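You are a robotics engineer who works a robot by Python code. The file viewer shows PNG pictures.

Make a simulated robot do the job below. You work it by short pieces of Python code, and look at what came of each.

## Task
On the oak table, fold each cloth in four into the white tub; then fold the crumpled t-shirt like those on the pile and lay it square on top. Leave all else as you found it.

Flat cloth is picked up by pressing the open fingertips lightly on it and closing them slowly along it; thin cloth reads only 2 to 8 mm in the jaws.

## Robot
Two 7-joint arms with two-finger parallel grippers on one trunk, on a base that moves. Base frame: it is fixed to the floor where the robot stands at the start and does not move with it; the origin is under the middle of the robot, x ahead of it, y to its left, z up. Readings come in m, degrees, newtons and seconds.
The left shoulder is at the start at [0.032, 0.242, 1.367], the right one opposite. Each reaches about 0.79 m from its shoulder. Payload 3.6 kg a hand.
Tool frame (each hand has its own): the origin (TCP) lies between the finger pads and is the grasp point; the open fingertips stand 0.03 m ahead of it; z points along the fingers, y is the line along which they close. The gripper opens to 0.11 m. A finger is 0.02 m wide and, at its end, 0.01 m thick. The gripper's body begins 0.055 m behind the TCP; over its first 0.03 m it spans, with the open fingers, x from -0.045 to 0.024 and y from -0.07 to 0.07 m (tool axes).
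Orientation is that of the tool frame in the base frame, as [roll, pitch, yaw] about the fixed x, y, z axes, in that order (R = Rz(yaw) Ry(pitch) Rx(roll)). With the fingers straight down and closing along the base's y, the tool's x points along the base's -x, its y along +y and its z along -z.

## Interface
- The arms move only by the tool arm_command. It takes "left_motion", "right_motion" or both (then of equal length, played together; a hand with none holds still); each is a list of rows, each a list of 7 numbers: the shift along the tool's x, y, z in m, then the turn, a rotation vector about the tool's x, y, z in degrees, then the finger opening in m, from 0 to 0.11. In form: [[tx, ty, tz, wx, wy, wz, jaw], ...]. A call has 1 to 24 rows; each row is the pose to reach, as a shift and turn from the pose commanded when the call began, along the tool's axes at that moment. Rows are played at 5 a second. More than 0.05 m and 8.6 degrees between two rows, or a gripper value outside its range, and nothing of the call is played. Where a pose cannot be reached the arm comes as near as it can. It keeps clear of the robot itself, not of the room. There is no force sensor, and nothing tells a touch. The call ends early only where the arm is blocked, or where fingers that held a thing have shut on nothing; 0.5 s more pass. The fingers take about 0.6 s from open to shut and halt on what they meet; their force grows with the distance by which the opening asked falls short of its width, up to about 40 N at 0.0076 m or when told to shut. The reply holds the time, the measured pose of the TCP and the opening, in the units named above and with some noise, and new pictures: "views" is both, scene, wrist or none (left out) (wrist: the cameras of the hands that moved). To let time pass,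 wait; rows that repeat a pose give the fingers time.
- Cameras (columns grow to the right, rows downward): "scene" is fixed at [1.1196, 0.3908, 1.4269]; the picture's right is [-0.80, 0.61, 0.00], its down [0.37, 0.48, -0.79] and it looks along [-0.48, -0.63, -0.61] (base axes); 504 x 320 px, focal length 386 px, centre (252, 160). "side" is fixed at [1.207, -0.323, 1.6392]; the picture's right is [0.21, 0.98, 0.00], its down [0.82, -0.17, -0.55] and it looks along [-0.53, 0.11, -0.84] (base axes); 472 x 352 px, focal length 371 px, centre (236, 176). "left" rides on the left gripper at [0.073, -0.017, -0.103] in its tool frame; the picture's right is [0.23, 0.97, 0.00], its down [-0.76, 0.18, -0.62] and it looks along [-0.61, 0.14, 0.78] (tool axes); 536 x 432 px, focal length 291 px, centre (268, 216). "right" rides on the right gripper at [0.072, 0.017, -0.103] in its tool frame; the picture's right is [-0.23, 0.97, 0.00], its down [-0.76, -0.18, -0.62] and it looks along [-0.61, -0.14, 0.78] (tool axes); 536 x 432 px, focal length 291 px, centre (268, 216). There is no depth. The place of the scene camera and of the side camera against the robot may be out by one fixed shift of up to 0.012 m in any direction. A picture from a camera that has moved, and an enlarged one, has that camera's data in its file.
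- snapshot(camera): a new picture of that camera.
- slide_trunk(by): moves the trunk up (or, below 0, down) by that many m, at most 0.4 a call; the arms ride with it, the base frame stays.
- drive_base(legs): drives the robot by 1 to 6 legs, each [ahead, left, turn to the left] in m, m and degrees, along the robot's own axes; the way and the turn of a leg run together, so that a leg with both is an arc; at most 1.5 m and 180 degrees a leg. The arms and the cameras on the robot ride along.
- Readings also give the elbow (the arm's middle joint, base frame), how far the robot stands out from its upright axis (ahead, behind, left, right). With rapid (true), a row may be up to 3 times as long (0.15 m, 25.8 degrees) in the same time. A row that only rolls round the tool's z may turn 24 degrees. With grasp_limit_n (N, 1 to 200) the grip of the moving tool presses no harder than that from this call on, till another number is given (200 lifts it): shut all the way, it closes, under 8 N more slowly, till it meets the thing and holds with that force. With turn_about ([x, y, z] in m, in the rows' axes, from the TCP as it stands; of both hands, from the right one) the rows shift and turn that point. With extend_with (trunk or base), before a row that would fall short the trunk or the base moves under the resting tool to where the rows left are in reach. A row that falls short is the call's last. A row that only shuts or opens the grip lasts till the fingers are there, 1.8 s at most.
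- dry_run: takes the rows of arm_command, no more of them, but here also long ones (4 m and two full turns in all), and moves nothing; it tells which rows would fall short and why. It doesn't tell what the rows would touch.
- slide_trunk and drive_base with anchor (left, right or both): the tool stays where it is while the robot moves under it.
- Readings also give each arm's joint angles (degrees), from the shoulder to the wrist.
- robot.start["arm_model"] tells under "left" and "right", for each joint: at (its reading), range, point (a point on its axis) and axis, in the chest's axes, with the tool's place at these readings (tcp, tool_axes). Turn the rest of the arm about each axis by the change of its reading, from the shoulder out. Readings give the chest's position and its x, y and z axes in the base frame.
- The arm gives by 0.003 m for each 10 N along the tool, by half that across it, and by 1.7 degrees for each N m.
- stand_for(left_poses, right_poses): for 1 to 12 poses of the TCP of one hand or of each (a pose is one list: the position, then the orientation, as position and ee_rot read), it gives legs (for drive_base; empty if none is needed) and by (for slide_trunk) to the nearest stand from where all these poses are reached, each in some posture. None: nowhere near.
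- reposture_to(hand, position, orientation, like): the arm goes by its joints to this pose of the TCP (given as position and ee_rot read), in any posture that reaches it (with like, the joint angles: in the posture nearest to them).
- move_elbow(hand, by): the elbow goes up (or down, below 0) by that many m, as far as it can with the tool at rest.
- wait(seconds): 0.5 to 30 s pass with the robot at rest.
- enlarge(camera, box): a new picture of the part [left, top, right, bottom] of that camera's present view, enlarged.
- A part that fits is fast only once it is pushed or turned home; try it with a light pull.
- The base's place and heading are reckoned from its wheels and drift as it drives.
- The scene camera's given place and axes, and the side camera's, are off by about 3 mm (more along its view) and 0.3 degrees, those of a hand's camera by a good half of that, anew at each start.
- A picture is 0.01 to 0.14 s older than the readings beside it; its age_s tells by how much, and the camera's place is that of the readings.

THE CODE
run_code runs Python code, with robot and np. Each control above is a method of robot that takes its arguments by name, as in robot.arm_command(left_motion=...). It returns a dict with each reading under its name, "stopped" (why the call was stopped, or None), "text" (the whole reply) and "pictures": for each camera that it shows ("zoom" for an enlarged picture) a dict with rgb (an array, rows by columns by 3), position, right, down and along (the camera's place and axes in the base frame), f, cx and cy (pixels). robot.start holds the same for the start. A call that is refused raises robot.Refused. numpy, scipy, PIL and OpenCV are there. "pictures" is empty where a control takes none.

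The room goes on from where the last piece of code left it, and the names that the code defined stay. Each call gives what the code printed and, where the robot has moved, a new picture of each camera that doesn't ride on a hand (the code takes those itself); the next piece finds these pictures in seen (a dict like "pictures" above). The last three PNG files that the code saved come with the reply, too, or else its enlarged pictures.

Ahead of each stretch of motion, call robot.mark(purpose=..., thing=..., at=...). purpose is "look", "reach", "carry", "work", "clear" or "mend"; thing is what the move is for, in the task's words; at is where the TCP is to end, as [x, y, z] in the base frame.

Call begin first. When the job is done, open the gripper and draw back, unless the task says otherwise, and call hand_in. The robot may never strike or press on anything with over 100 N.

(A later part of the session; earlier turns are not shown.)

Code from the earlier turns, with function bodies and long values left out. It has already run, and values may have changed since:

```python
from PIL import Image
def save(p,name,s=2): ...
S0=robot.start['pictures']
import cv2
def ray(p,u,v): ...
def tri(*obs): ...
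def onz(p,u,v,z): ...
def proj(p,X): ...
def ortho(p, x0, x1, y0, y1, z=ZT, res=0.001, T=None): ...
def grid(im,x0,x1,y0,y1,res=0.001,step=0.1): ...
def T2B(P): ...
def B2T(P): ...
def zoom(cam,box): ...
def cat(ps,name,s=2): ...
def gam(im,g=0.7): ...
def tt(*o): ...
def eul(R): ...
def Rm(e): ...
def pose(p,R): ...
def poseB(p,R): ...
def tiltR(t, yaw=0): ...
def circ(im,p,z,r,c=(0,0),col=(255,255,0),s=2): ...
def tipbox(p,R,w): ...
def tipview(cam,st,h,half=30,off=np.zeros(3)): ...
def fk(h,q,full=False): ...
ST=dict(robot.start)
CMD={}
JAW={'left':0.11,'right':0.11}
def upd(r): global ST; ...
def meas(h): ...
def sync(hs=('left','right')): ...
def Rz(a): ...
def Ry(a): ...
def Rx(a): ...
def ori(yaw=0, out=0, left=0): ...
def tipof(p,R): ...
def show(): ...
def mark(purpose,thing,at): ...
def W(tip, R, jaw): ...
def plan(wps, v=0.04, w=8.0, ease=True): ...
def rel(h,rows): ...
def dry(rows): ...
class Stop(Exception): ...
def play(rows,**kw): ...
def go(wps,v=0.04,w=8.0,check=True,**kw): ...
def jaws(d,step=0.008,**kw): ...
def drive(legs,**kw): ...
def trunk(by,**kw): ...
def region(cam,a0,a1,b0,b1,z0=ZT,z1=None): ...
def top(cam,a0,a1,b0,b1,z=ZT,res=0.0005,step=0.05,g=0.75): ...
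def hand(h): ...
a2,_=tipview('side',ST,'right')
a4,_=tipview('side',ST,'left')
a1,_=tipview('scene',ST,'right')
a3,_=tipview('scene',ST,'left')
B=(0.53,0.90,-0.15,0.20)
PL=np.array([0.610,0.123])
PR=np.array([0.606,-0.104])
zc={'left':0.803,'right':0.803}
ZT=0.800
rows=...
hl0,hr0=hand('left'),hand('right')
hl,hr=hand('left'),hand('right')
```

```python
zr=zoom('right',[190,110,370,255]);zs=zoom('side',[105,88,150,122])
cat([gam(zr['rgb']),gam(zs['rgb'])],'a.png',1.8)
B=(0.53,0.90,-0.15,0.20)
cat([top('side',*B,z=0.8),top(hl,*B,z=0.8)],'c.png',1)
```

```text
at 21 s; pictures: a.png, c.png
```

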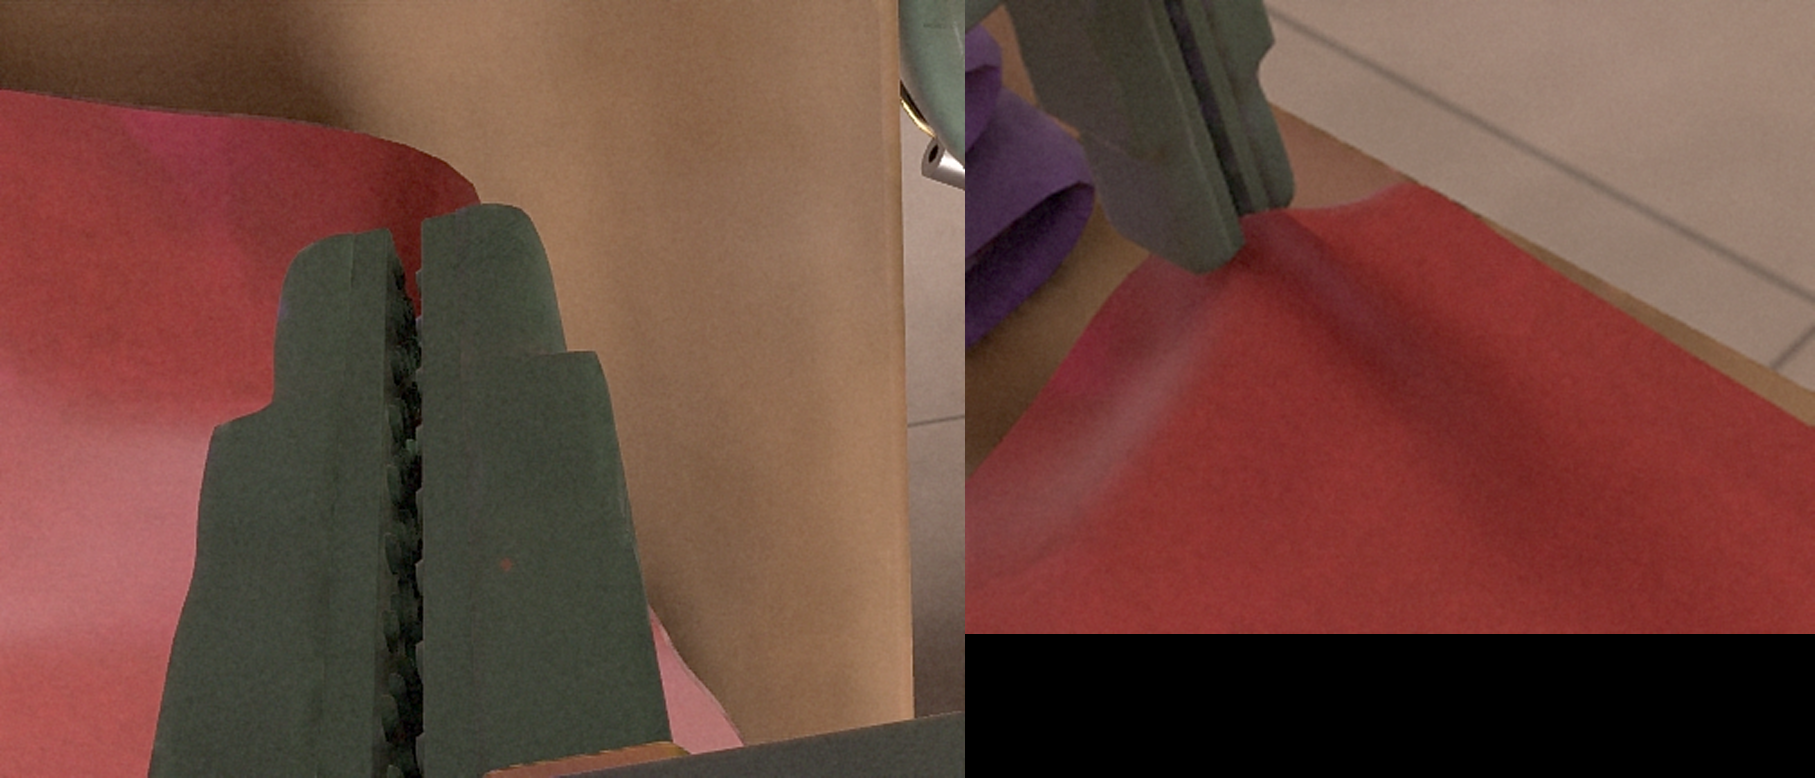

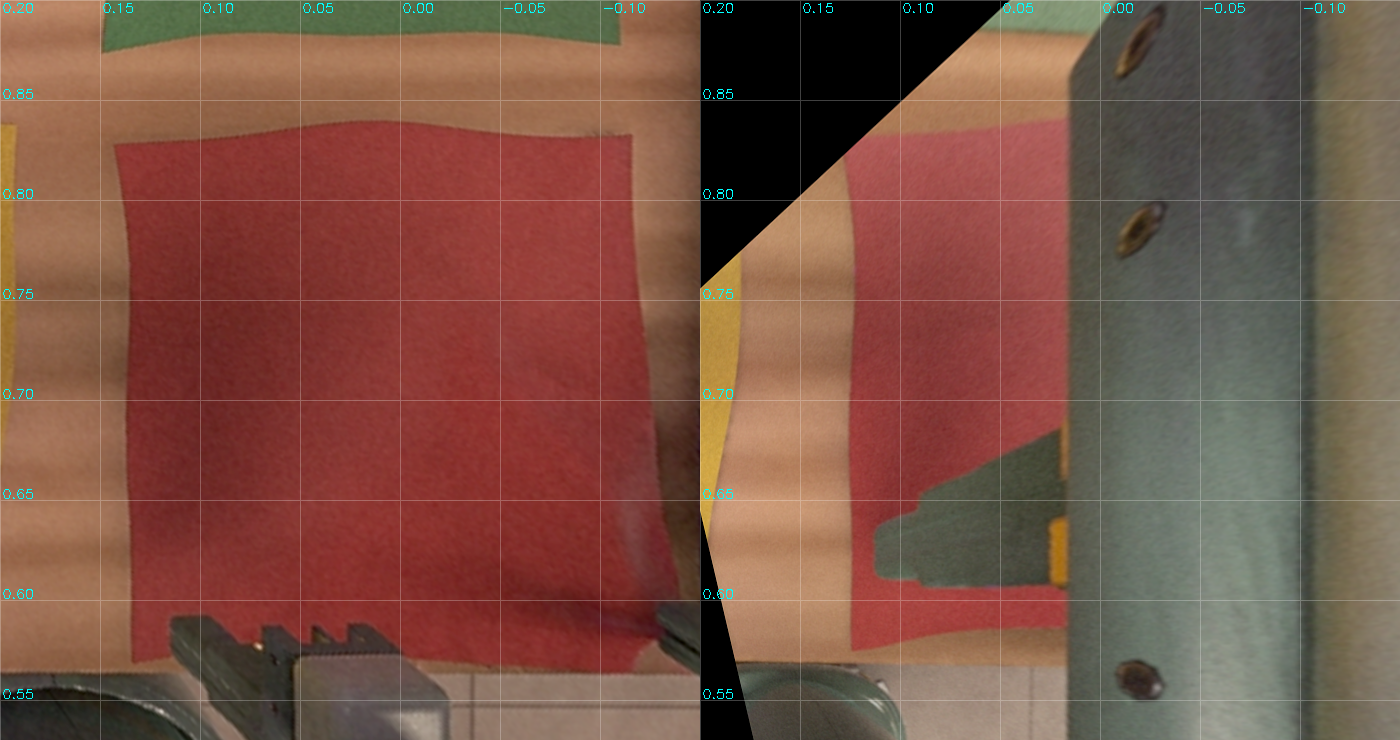

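```python
mark('mend','red cloth',[0.613,0.107,0.828])
PL=np.array([0.613,0.107])
R=ori(-90)
go({'left':[W([*PL,0.815],R,0.044),W([*PL,0.7985],R,0.044)]},v=[0.012,0.006])
def pinch(hs,dz=0.0005,step=0.006):
    n=int(np.ceil(max(JAW[h] for h in hs)/step))
    rows={h:[(CMD[h][0]+np.array([0,0,dz*s]),CMD[h][1],JAW[h]*(1-s)) for s in np.arange(1,n+1)/n] for h in hs}
    for h in hs: rows[h].append(rows[h][-1])
    play(rows)
pinch(['left']);show()
z0=zoom('left',[190,110,370,255])
go({'left':[W([PL[0]+0.005,PL[1],0.85],R,0)]},v=0.013)
show()
z1_=zoom('left',[190,110,370,255])
cat([gam(z0['rgb']),gam(z1_['rgb'])],'a.png',1.6)
cat([region('side',0.55,0.88,-0.15,0.18,0.8,0.88),region('scene',0.55,0.88,-0.15,0.18,0.8,0.88)],'b.png')
```

```text
left tip [0.6132 0.1071 0.8007] err mm [0.3 0.1 1.7] z [-0.  0. -1.] w 0.0023 q [  63.   30.  -89.  112.   89. -104.   27.] elb [0.56 0.39 1.06]
right tip [ 0.6159 -0.1043  0.8493] err mm [-0.3 -0.2 -0.7] z [ 0.01 -0.   -1.  ] w 0.0017 q [ 32.  21. -45. 119. 144. 163.  73.] elb [ 0.46 -0.32  0.96]
base [0.2567 0.0239] -1.2000000000000028 chest [0.2963 0.0228 1.2174] pitch 7.0 trunk [-0.331, 0.432] t 26.5
left tip [0.6179 0.1074 0.8496] err mm [-0.1  0.4 -0.4] z [ 0. -0. -1.] w 0.0023 q [  69.   31.  -88.  117.   99. -109.   32.] elb [0.57 0.39 1.08]
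right tip [ 0.6163 -0.1044  0.8493] err mm [ 0.1 -0.3 -0.7] z [ 0.01 -0.   -1.  ] w 0.0017 q [ 33.  22. -45. 119. 144. 164.  73.] elb [ 0.46 -0.32  0.95]
base [0.2567 0.0239] -1.2000000000000028 chest [0.2967 0.0229 1.2165] pitch 7.0 trunk [-0.331, 0.432] t 27.7
at 28 s; pictures: scene, side, a.png, b.png
```

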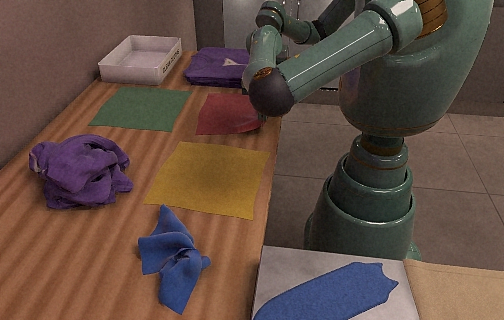

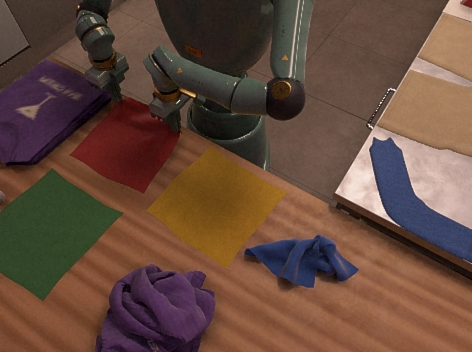

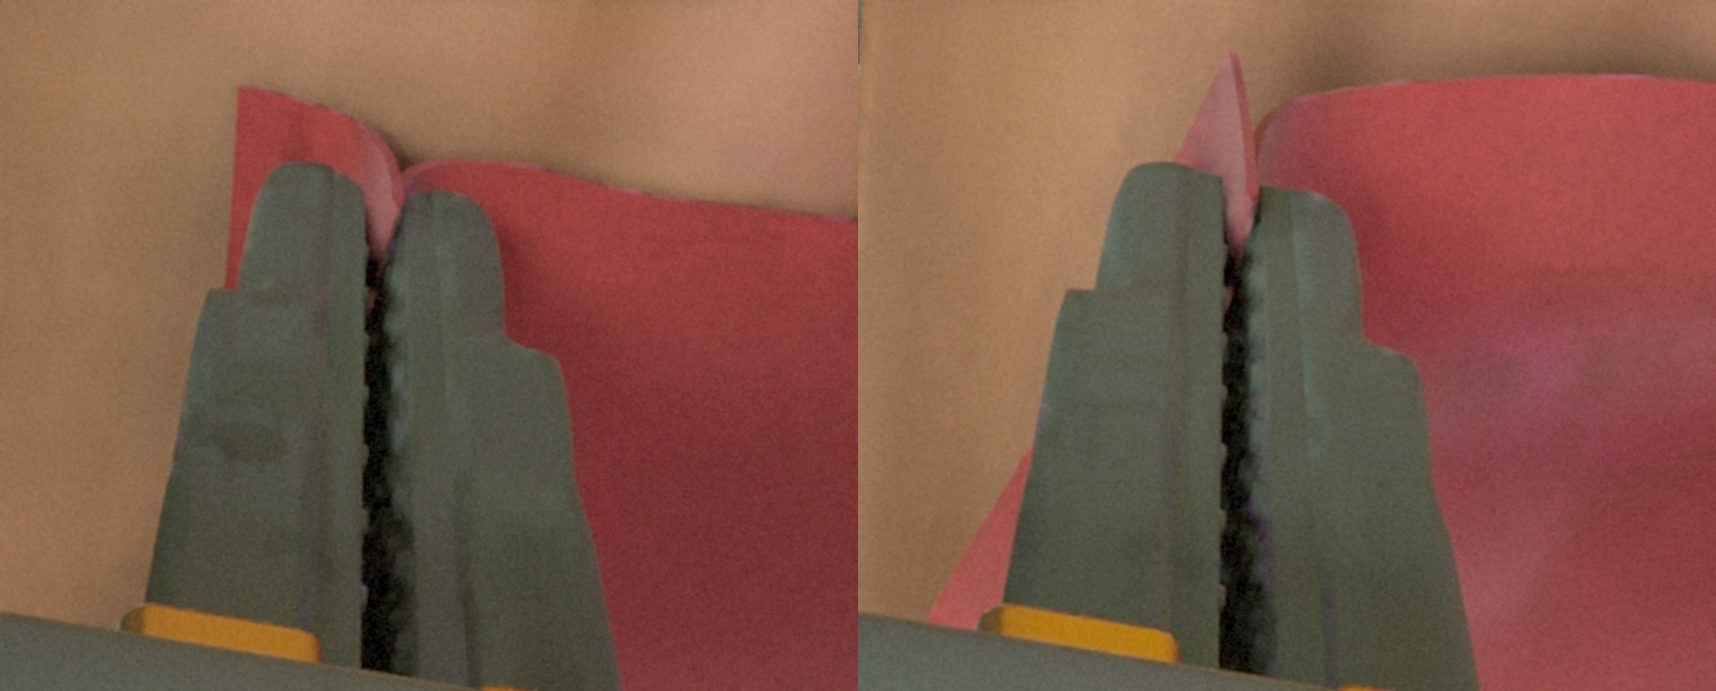

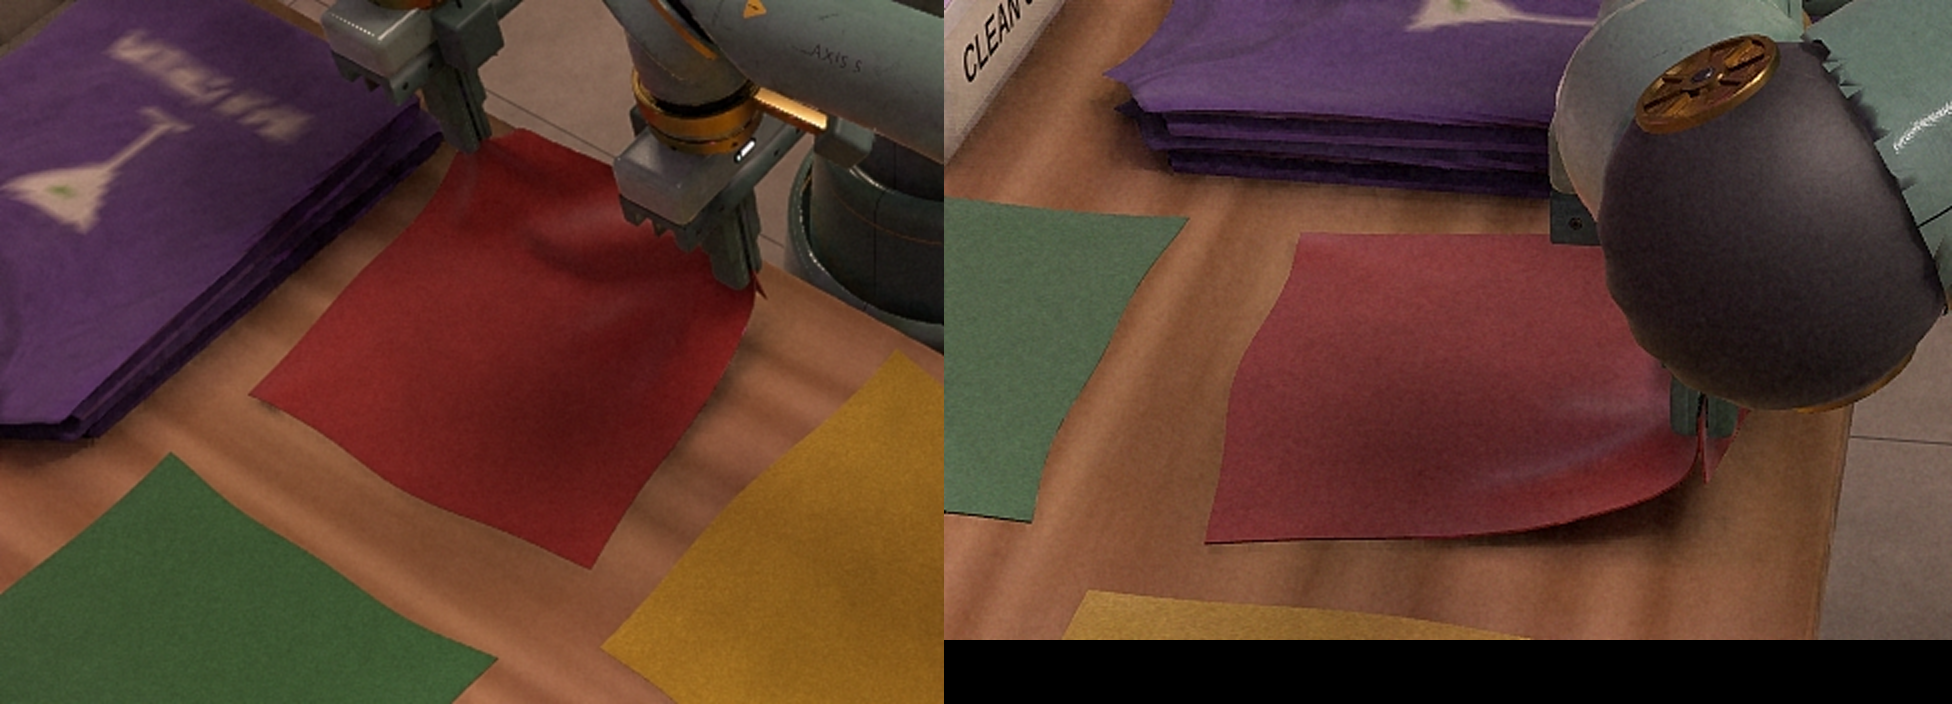

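```python
mark('work','red cloth',[0.80,0.0,0.85])
def both(a,z,out,bl,br,j=0,da=0): return W([a+da,bl,z],ori(-90,out),j),W([a-da,br,z],ori(90,out),j)
def two(lst): return {'left':[x[0] for x in lst],'right':[x[1] for x in lst]}
bl,br=0.107,-0.104
wp=two([both(0.635,0.895,0,bl,br),both(0.675,0.93,0,bl,br),both(0.73,0.925,-5,bl,br)])
go(wp,v=0.022)
show()
cat([region('side',0.55,0.88,-0.15,0.18,0.8,0.95),region('scene',0.55,0.88,-0.15,0.18,0.8,0.95)],'a.png')
cat([hand('left'),hand('right')],'b.png',1.6)
```

```text
left tip [0.7306 0.1067 0.9247] err mm [ 0.5 -0.4 -0.3] z [-0.09  0.   -1.  ] w 0.0023 q [  81.   24.  -80.   91.  119. -117.   16.] elb [0.61 0.36 1.14]
right tip [ 0.7302 -0.1043  0.9246] err mm [ 0.  -0.2 -0.4] z [-0.08 -0.   -1.  ] w 0.0017 q [ 58.  18. -48.  92. 163. 161.  70.] elb [ 0.56 -0.3   1.04]
base [0.2567 0.0239] -1.2000000000000028 chest [0.2966 0.0229 1.2181] pitch 7.0 trunk [-0.331, 0.432] t 30.0
at 30 s; pictures: scene, side, a.png, b.png
```

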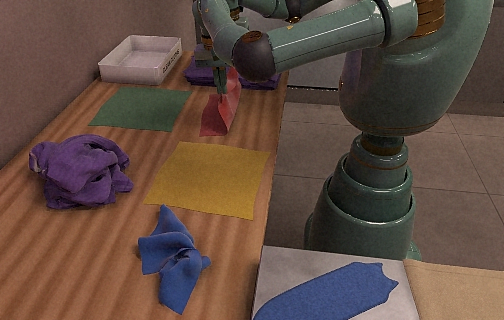

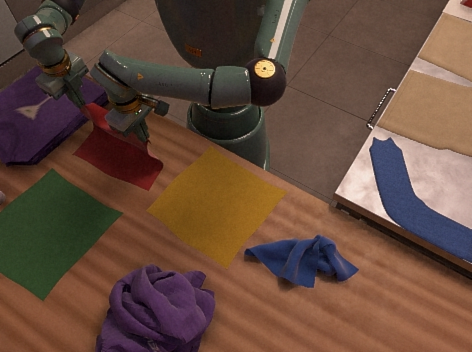

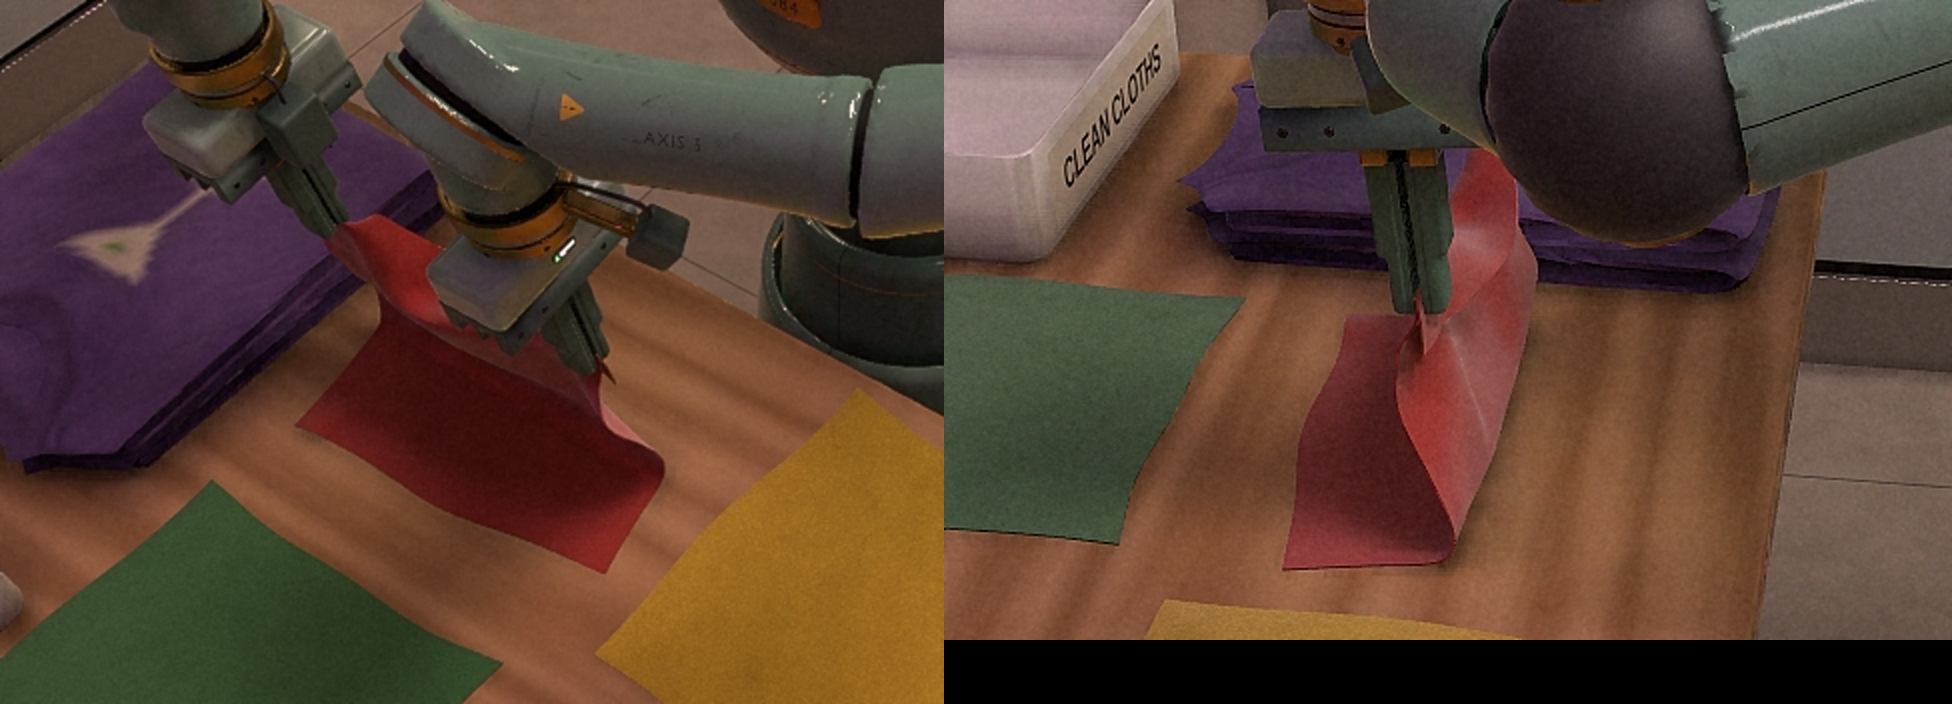

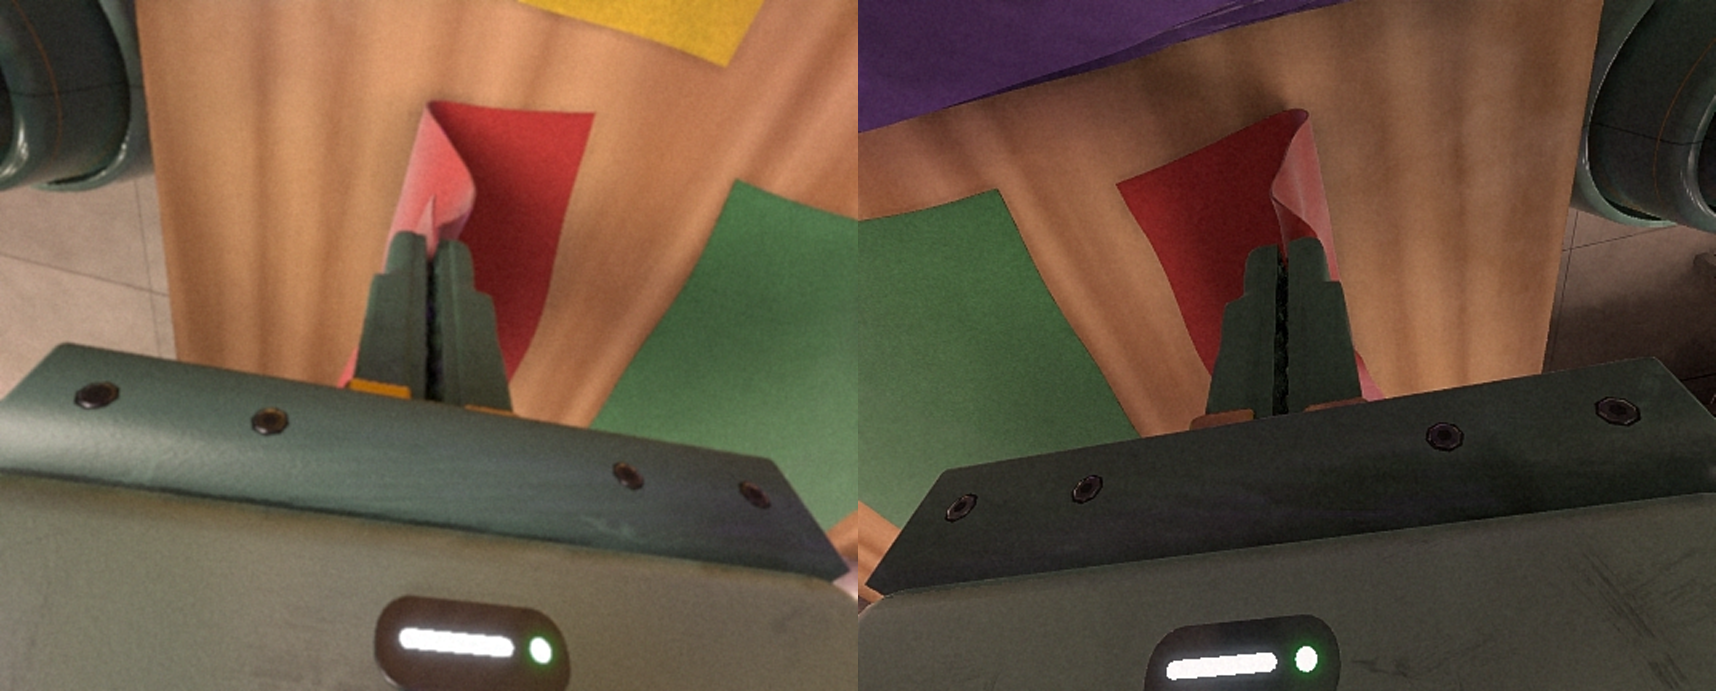

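```python
def gp(p,u,v,s=1,z=None): return B2T(onz(p,u/s,v/s,ZT if z is None else z))
hl,hr=hand('left'),hand('right')
print(gp(hl,594,113,1.6),gp(hr,1116-858,184,1.6))
wp={'left':[W([0.76,0.113,0.885],ori(-90,-10),0),W([0.772,0.113,0.845],ori(-90,-14),0),W([0.772,0.113,0.815],ori(-90,-15),0)],
    'right':[W([0.77,-0.110,0.885],ori(90,-10),0),W([0.787,-0.110,0.845],ori(90,-14),0),W([0.79,-0.110,0.815],ori(90,-15),0)]}
go(wp,v=0.016)
show()
cat([region('side',0.62,0.88,-0.15,0.18,0.8,0.86),region('scene',0.62,0.88,-0.15,0.18,0.8,0.86)],'a.png')
cat([hand('left'),hand('right')],'b.png',1.6)
```

```text
[0.7945 0.1456 0.8   ] [ 0.8133 -0.1121  0.8   ]
left tip [0.7725 0.1129 0.815 ] err mm [ 0.3 -0.3  0. ] z [-0.25  0.01 -0.97] w 0.0023 q [  71.   10.  -78.   54.  112. -112.  -10.] elb [0.61 0.29 1.09]
right tip [ 0.791  -0.1097  0.8151] err mm [0.8 0.3 0.1] z [-0.25  0.   -0.97] w 0.0017 q [ 57.  -6. -19.  45. 143. 138.  54.] elb [ 0.57 -0.18  1.04]
base [0.2567 0.0239] -1.2000000000000028 chest [0.2967 0.0229 1.2178] pitch 7.0 trunk [-0.331, 0.432] t 32.6
at 33 s; pictures: scene, side, a.png, b.png
```

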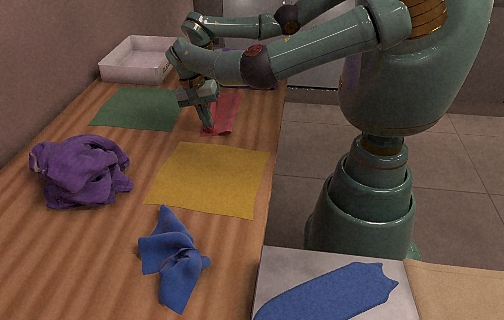

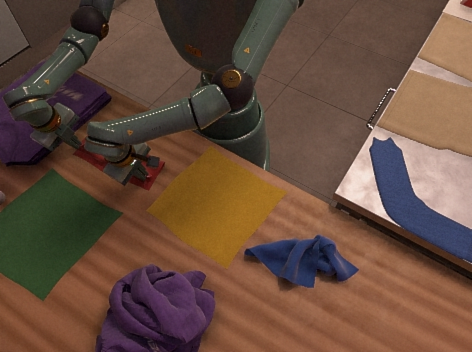

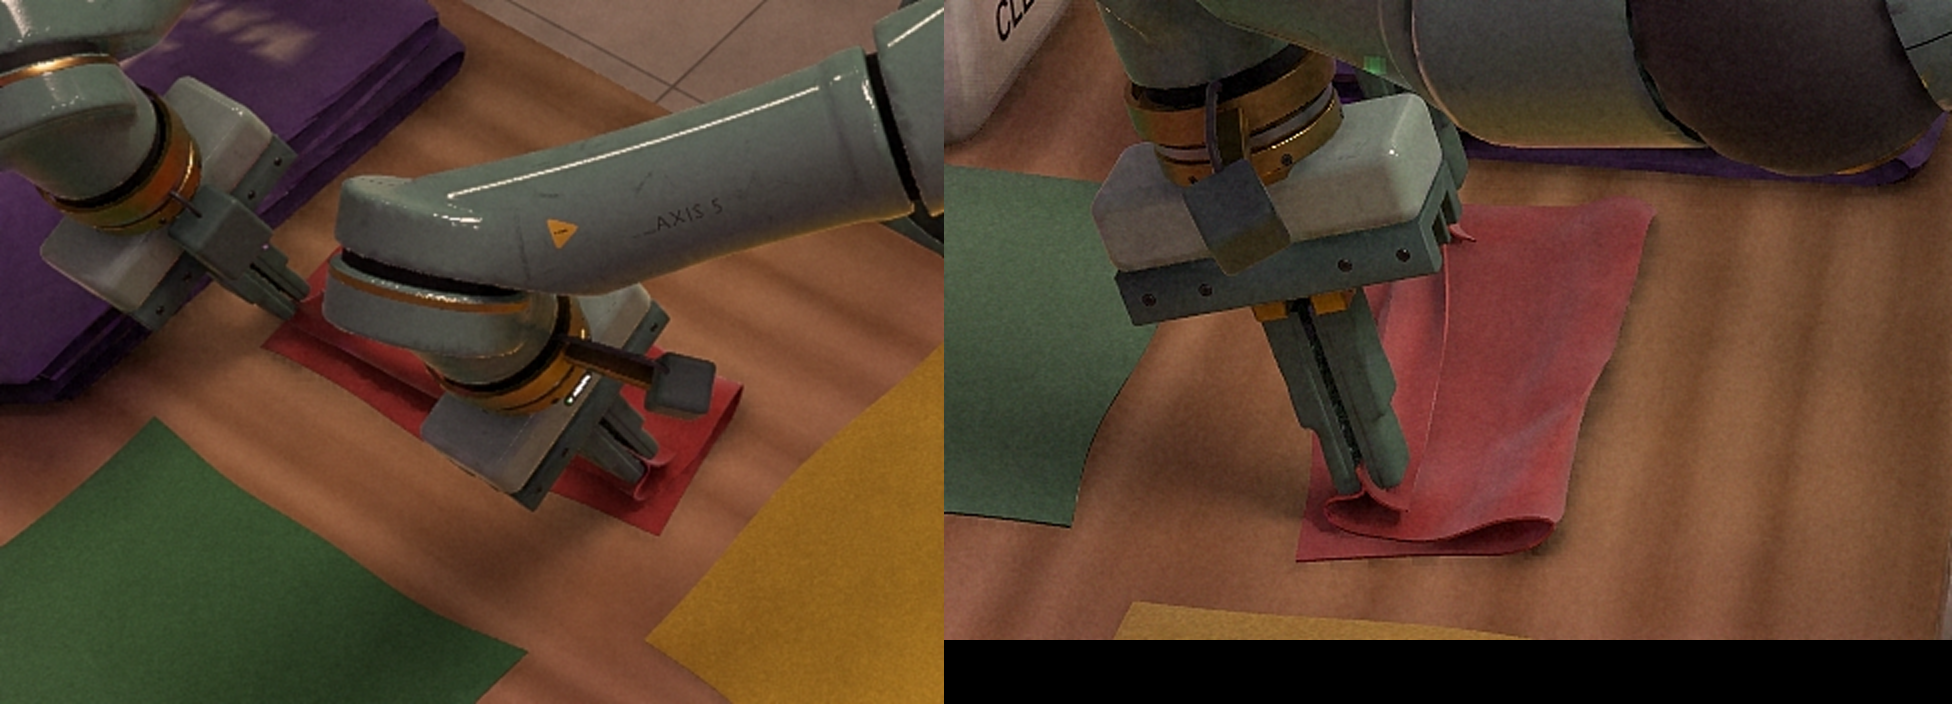

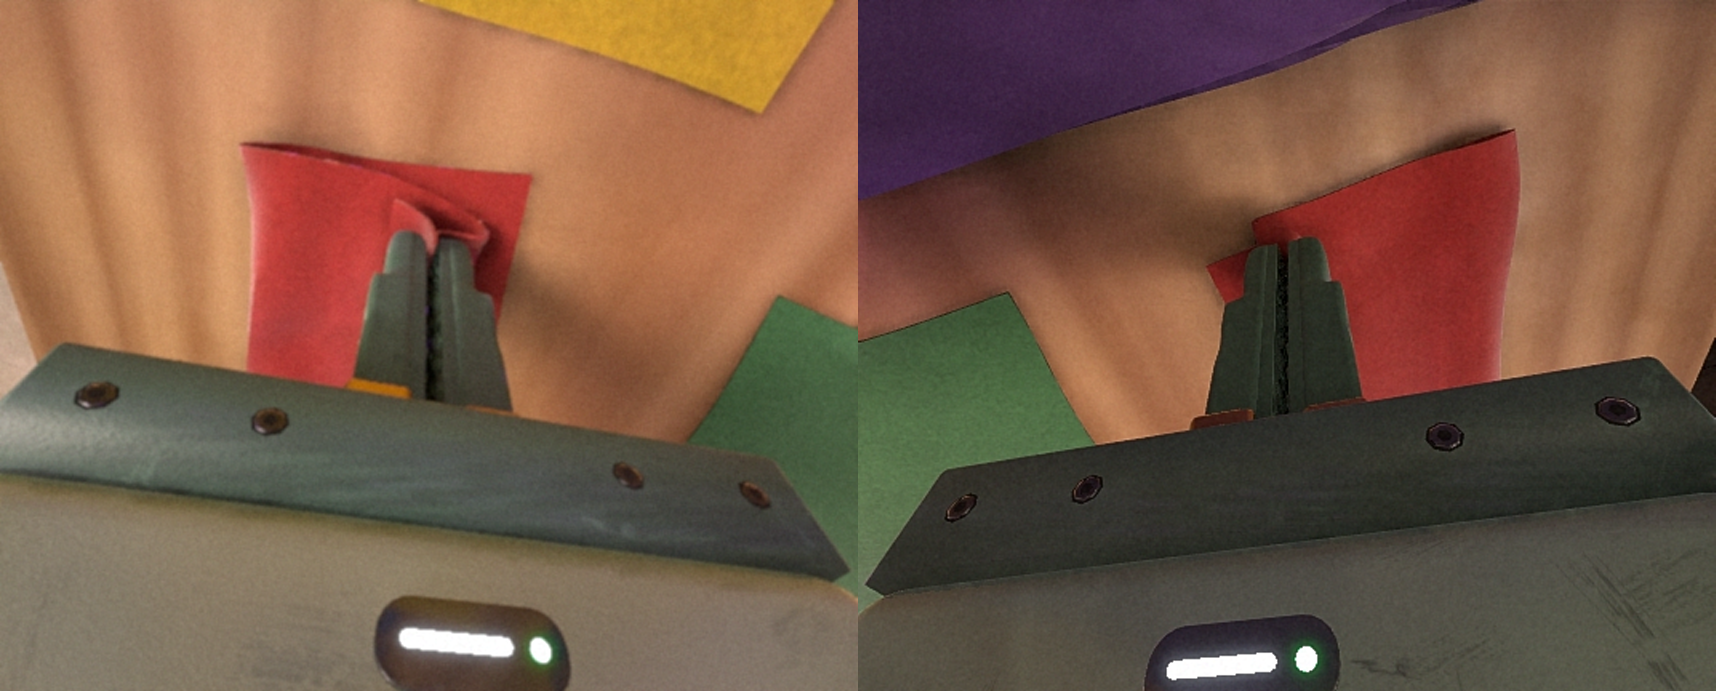

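```python
mark('mend','red cloth',[0.76,0.015,0.85])
bl,br=0.127,-0.098
Lp=[(0.755,0.87,-10),(0.71,0.905,-3),(0.655,0.875,0),(0.65,0.862,0),(0.675,0.876,-3),(0.71,0.866,-10),(0.738,0.842,-16),(0.748,0.824,-20)]
Rp=[(0.77,0.88,-10),(0.72,0.92,-3),(0.665,0.89,0),(0.662,0.878,0),(0.693,0.893,-3),(0.737,0.88,-10),(0.77,0.85,-16),(0.782,0.824,-20)]
wp={'left':[W([a,bl,z],ori(-90,o),0) for a,z,o in Lp],'right':[W([a,br,z],ori(90,o),0) for a,z,o in Rp]}
go(wp,v=0.02)
show()
cat([region('side',0.62,0.88,-0.15,0.18,0.8,0.86),region('scene',0.62,0.88,-0.15,0.18,0.8,0.86)],'a.png')
cat([hand('left'),hand('right')],'b.png',1.6)
```

```text
left tip [0.7482 0.1259 0.8244] err mm [ 0.  -1.1  0.4] z [-0.34  0.   -0.94] w 0.0023 q [  72.   14.  -80.   59.  120. -116.   -7.] elb [0.6  0.31 1.09]
right tip [ 0.7819 -0.097   0.8237] err mm [-0.3  1.  -0.2] z [-0.34  0.   -0.94] w 0.0017 q [ 61.  -7. -20.  37. 144. 140.  54.] elb [ 0.58 -0.17  1.06]
base [0.2567 0.0239] -1.2000000000000028 chest [0.2962 0.0227 1.2179] pitch 7.0 trunk [-0.331, 0.432] t 37.8
at 38 s; pictures: scene, side, a.png, b.png
```

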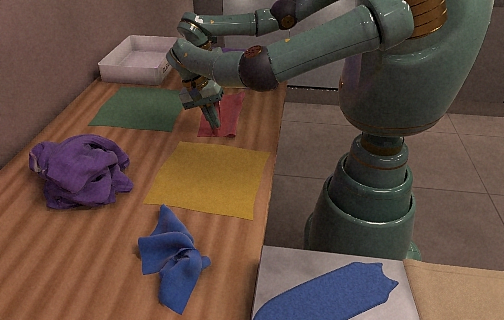

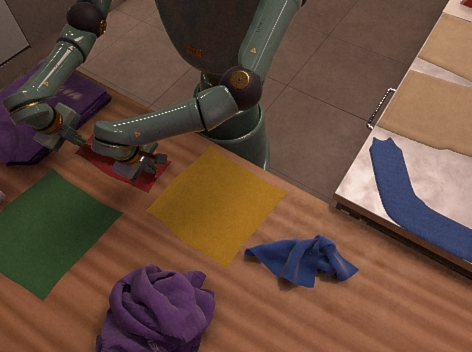

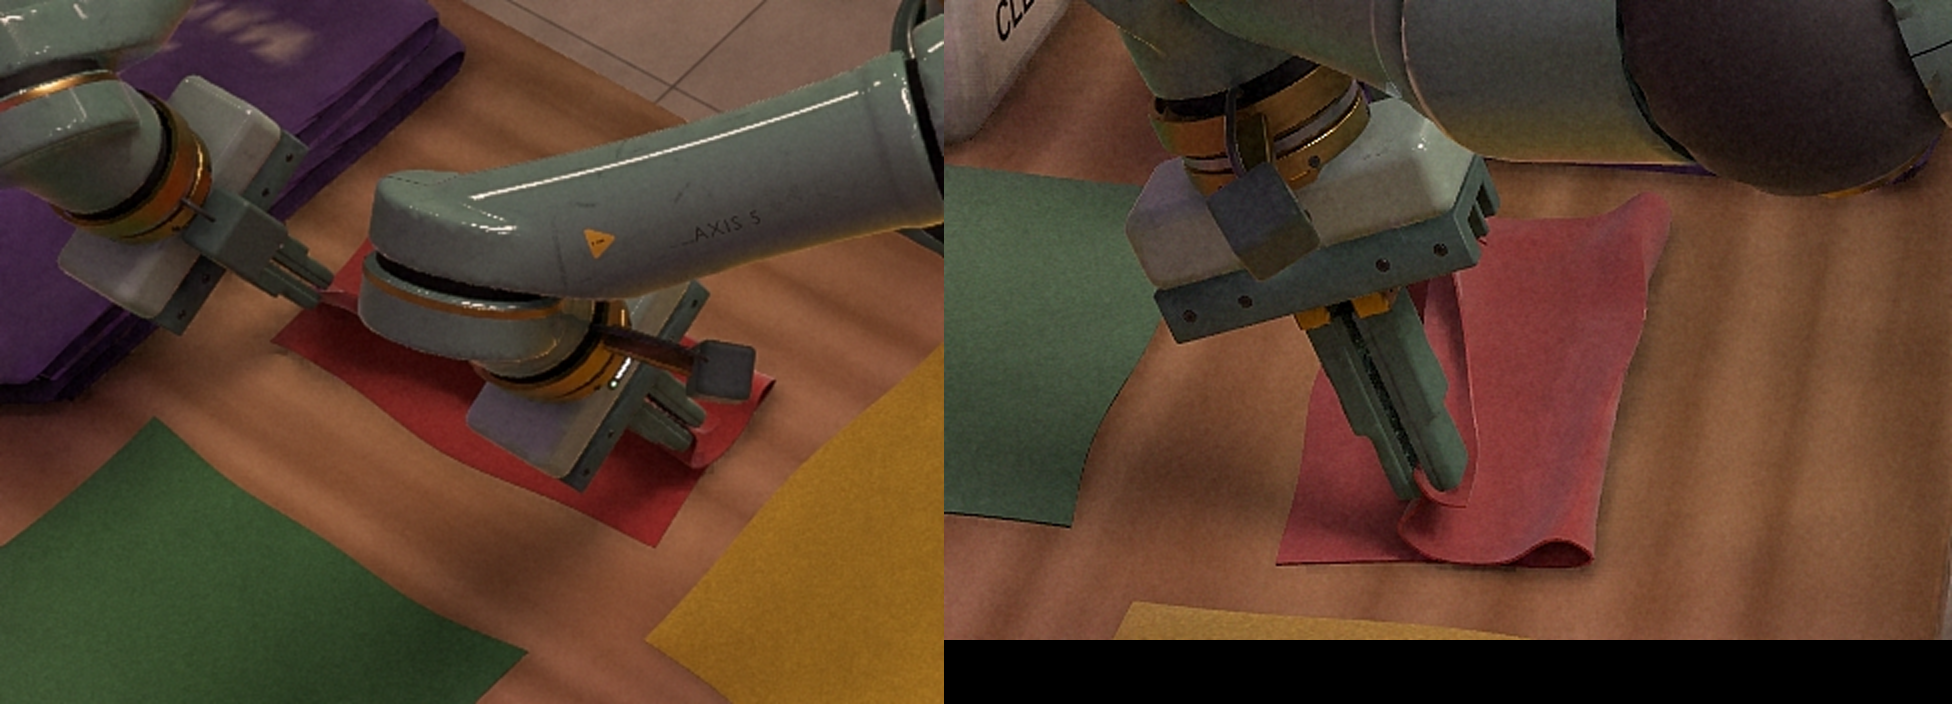

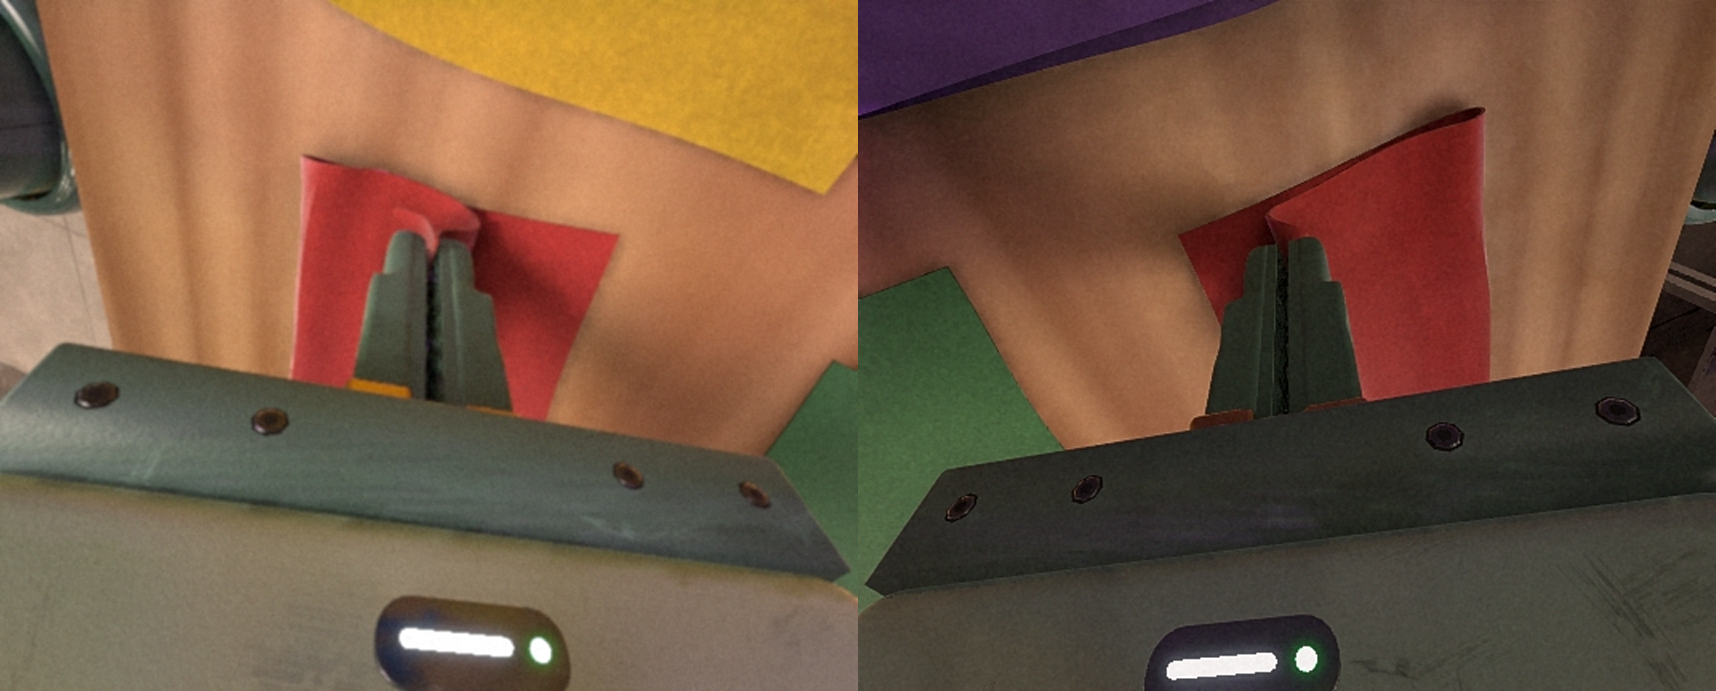

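```python
hl,hr=hand('left'),hand('right')
print(gp(hl,619,235,1.6),gp(hl,303,157,1.6,0.807),gp(hr,1179-858,235,1.6),gp(hr,1485-858,110,1.6,0.807))
mark('clear','red cloth',[0.83,0.015,0.87])
Lp=[(0.765,0.820,-18,0),(0.772,0.817,-16,0.014),(0.785,0.815,-12,0.026),(0.805,0.815,-8,0.03),(0.825,0.818,-3,0.03),(0.835,0.85,0,0.03)]
Rp=[(0.793,0.820,-17,0),(0.80,0.817,-14,0.014),(0.812,0.815,-10,0.026),(0.825,0.815,-6,0.03),(0.838,0.818,-2,0.03),(0.843,0.85,0,0.03)]
wp={'left':[W([a,bl,z],ori(-90,o),j) for a,z,o,j in Lp],'right':[W([a,br,z],ori(90,o),j) for a,z,o,j in Rp]}
go(wp,v=[0.009,0.003,0.007,0.01,0.01,0.02])
show()
cat([region('side',0.62,0.88,-0.15,0.18,0.8,0.86),region('scene',0.62,0.88,-0.15,0.18,0.8,0.86)],'a.png')
cat([hand('left'),hand('right')],'b.png',1.6)
```

```text
[0.7995 0.1495 0.8   ] [0.6906 0.1407 0.807 ] [ 0.8096 -0.1112  0.8   ] [ 0.6952 -0.1187  0.807 ]
left tip [0.835  0.127  0.8505] err mm [-0.  -0.3  0.5] z [ 0.    0.01 -1.  ] w 0.0297 q [  75.   14.  -78.   59.  100. -103.  -14.] elb [0.61 0.31 1.11]
right tip [ 0.8434 -0.0973  0.8497] err mm [ 0.3  0.8 -0.3] z [ 0. -0. -1.] w 0.0304 q [ 57.  -8. -15.  52. 141. 128.  60.] elb [ 0.56 -0.17  1.04]
base [0.2567 0.0239] -1.2000000000000028 chest [0.2966 0.0229 1.2179] pitch 7.0 trunk [-0.331, 0.432] t 40.7
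at 41 s; pictures: scene, side, a.png, b.png
```

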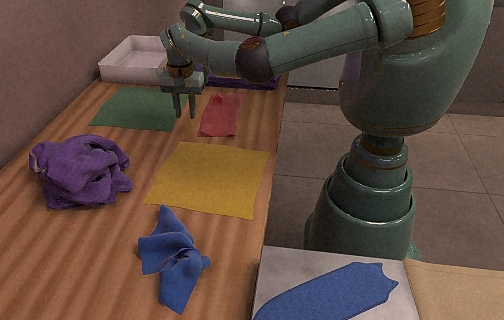

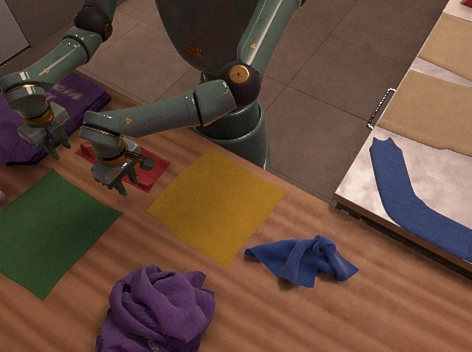

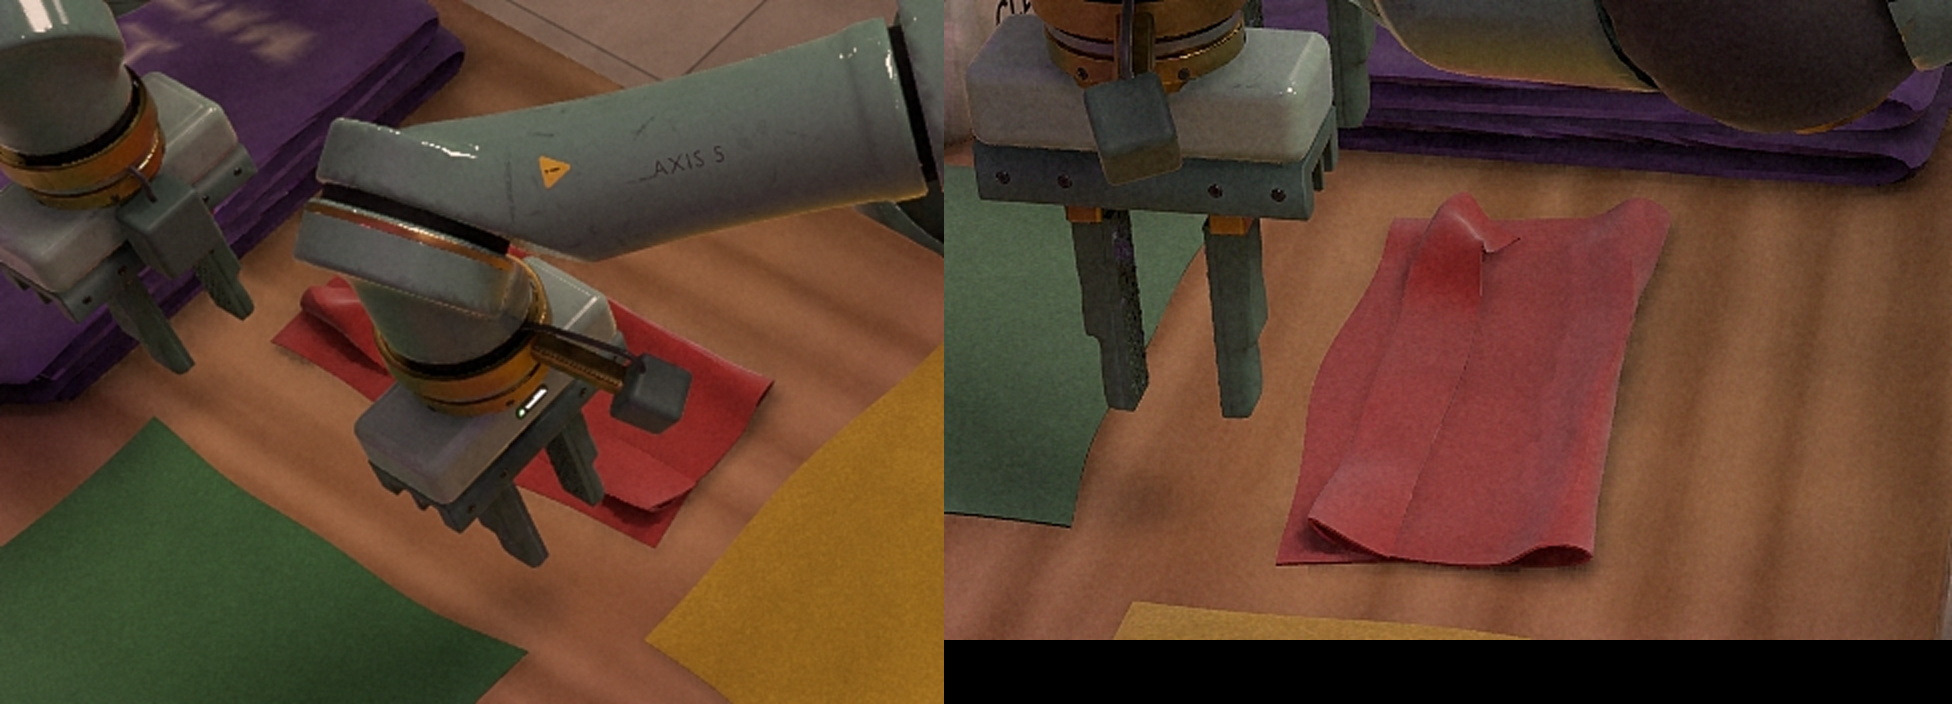

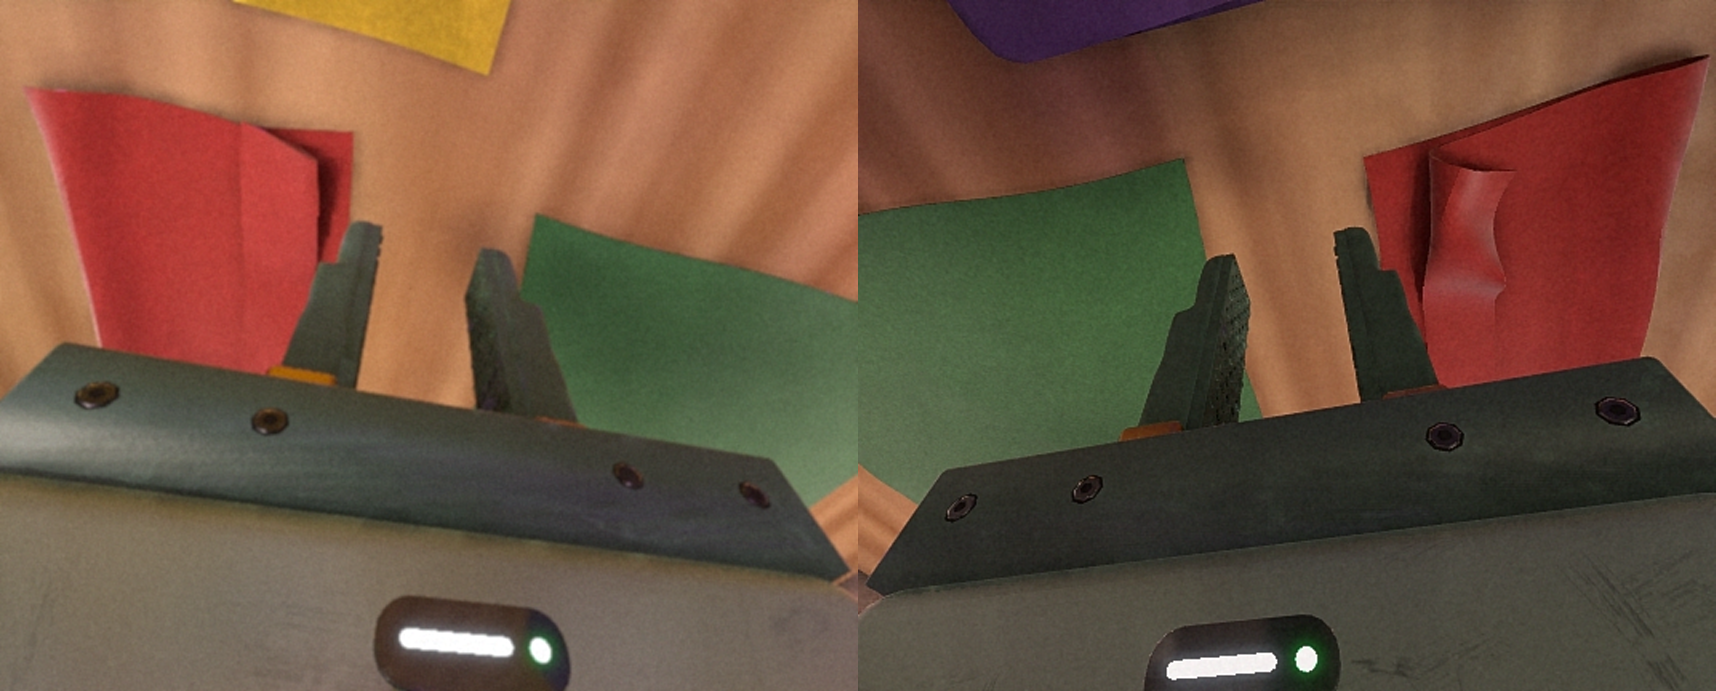

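```python
hl,hr=hand('left'),hand('right')
zsn=region('scene',0.62,0.88,-0.15,0.18,0.8,0.86);zsd=region('side',0.62,0.88,-0.15,0.18,0.8,0.86)
print('L ridge',tt((zsn,(1308-944)/2,520/2),(zsd,660/2,511/2)), 'hand',gp(hl,318,157,1.6,0.815),gp(hl,240,123,1.6,0.803))
print('R tail',tt((zsn,(1519-944)/2,238/2),(hr,(1516-858)/1.6,171/1.6)),'hand',gp(hr,1432-858,155,1.6,0.815),gp(hr,1516-858,171,1.6,0.805))
B=(0.66,0.86,-0.15,0.18)
cat([top(hl,*B,z=0.806),top(hr,*B,z=0.806),top('scene',*B,z=0.806)],'a.png',1)
# torso silhouette
zt=zoom('scene',[300,0,504,170])
im=cv2.resize(gam(zt['rgb']),None,fx=2,fy=2)
ch=np.array(ST['chest position']);cax=np.array(ST['chest axes'])
for dz in (-0.15,-0.25,-0.35):
  for r,col in ((0.12,(0,255,0)),(0.16,(255,255,0))):
    th=np.linspace(0,2*np.pi,60);P=ch+np.outer(r*np.cos(th),cax[0])+np.outer(r*np.sin(th),cax[1])+dz*cax[2]
    cv2.polylines(im,[(proj(zt,P)*2).astype(np.int32)],True,col,1)
Image.fromarray(im).save('b.png')
```

```text
L ridge (array([0.785 , 0.1617, 0.8168]), array([0.0023, 0.0023])) hand [0.7917 0.1428 0.815 ] [0.7617 0.1444 0.803 ]
R tail (array([ 0.7558, -0.09  ,  0.7956]), array([0.0041, 0.0041])) hand [ 0.7882 -0.1113  0.815 ] [ 0.7554 -0.0948  0.805 ]
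at 41 s; pictures: a.png, b.png
```

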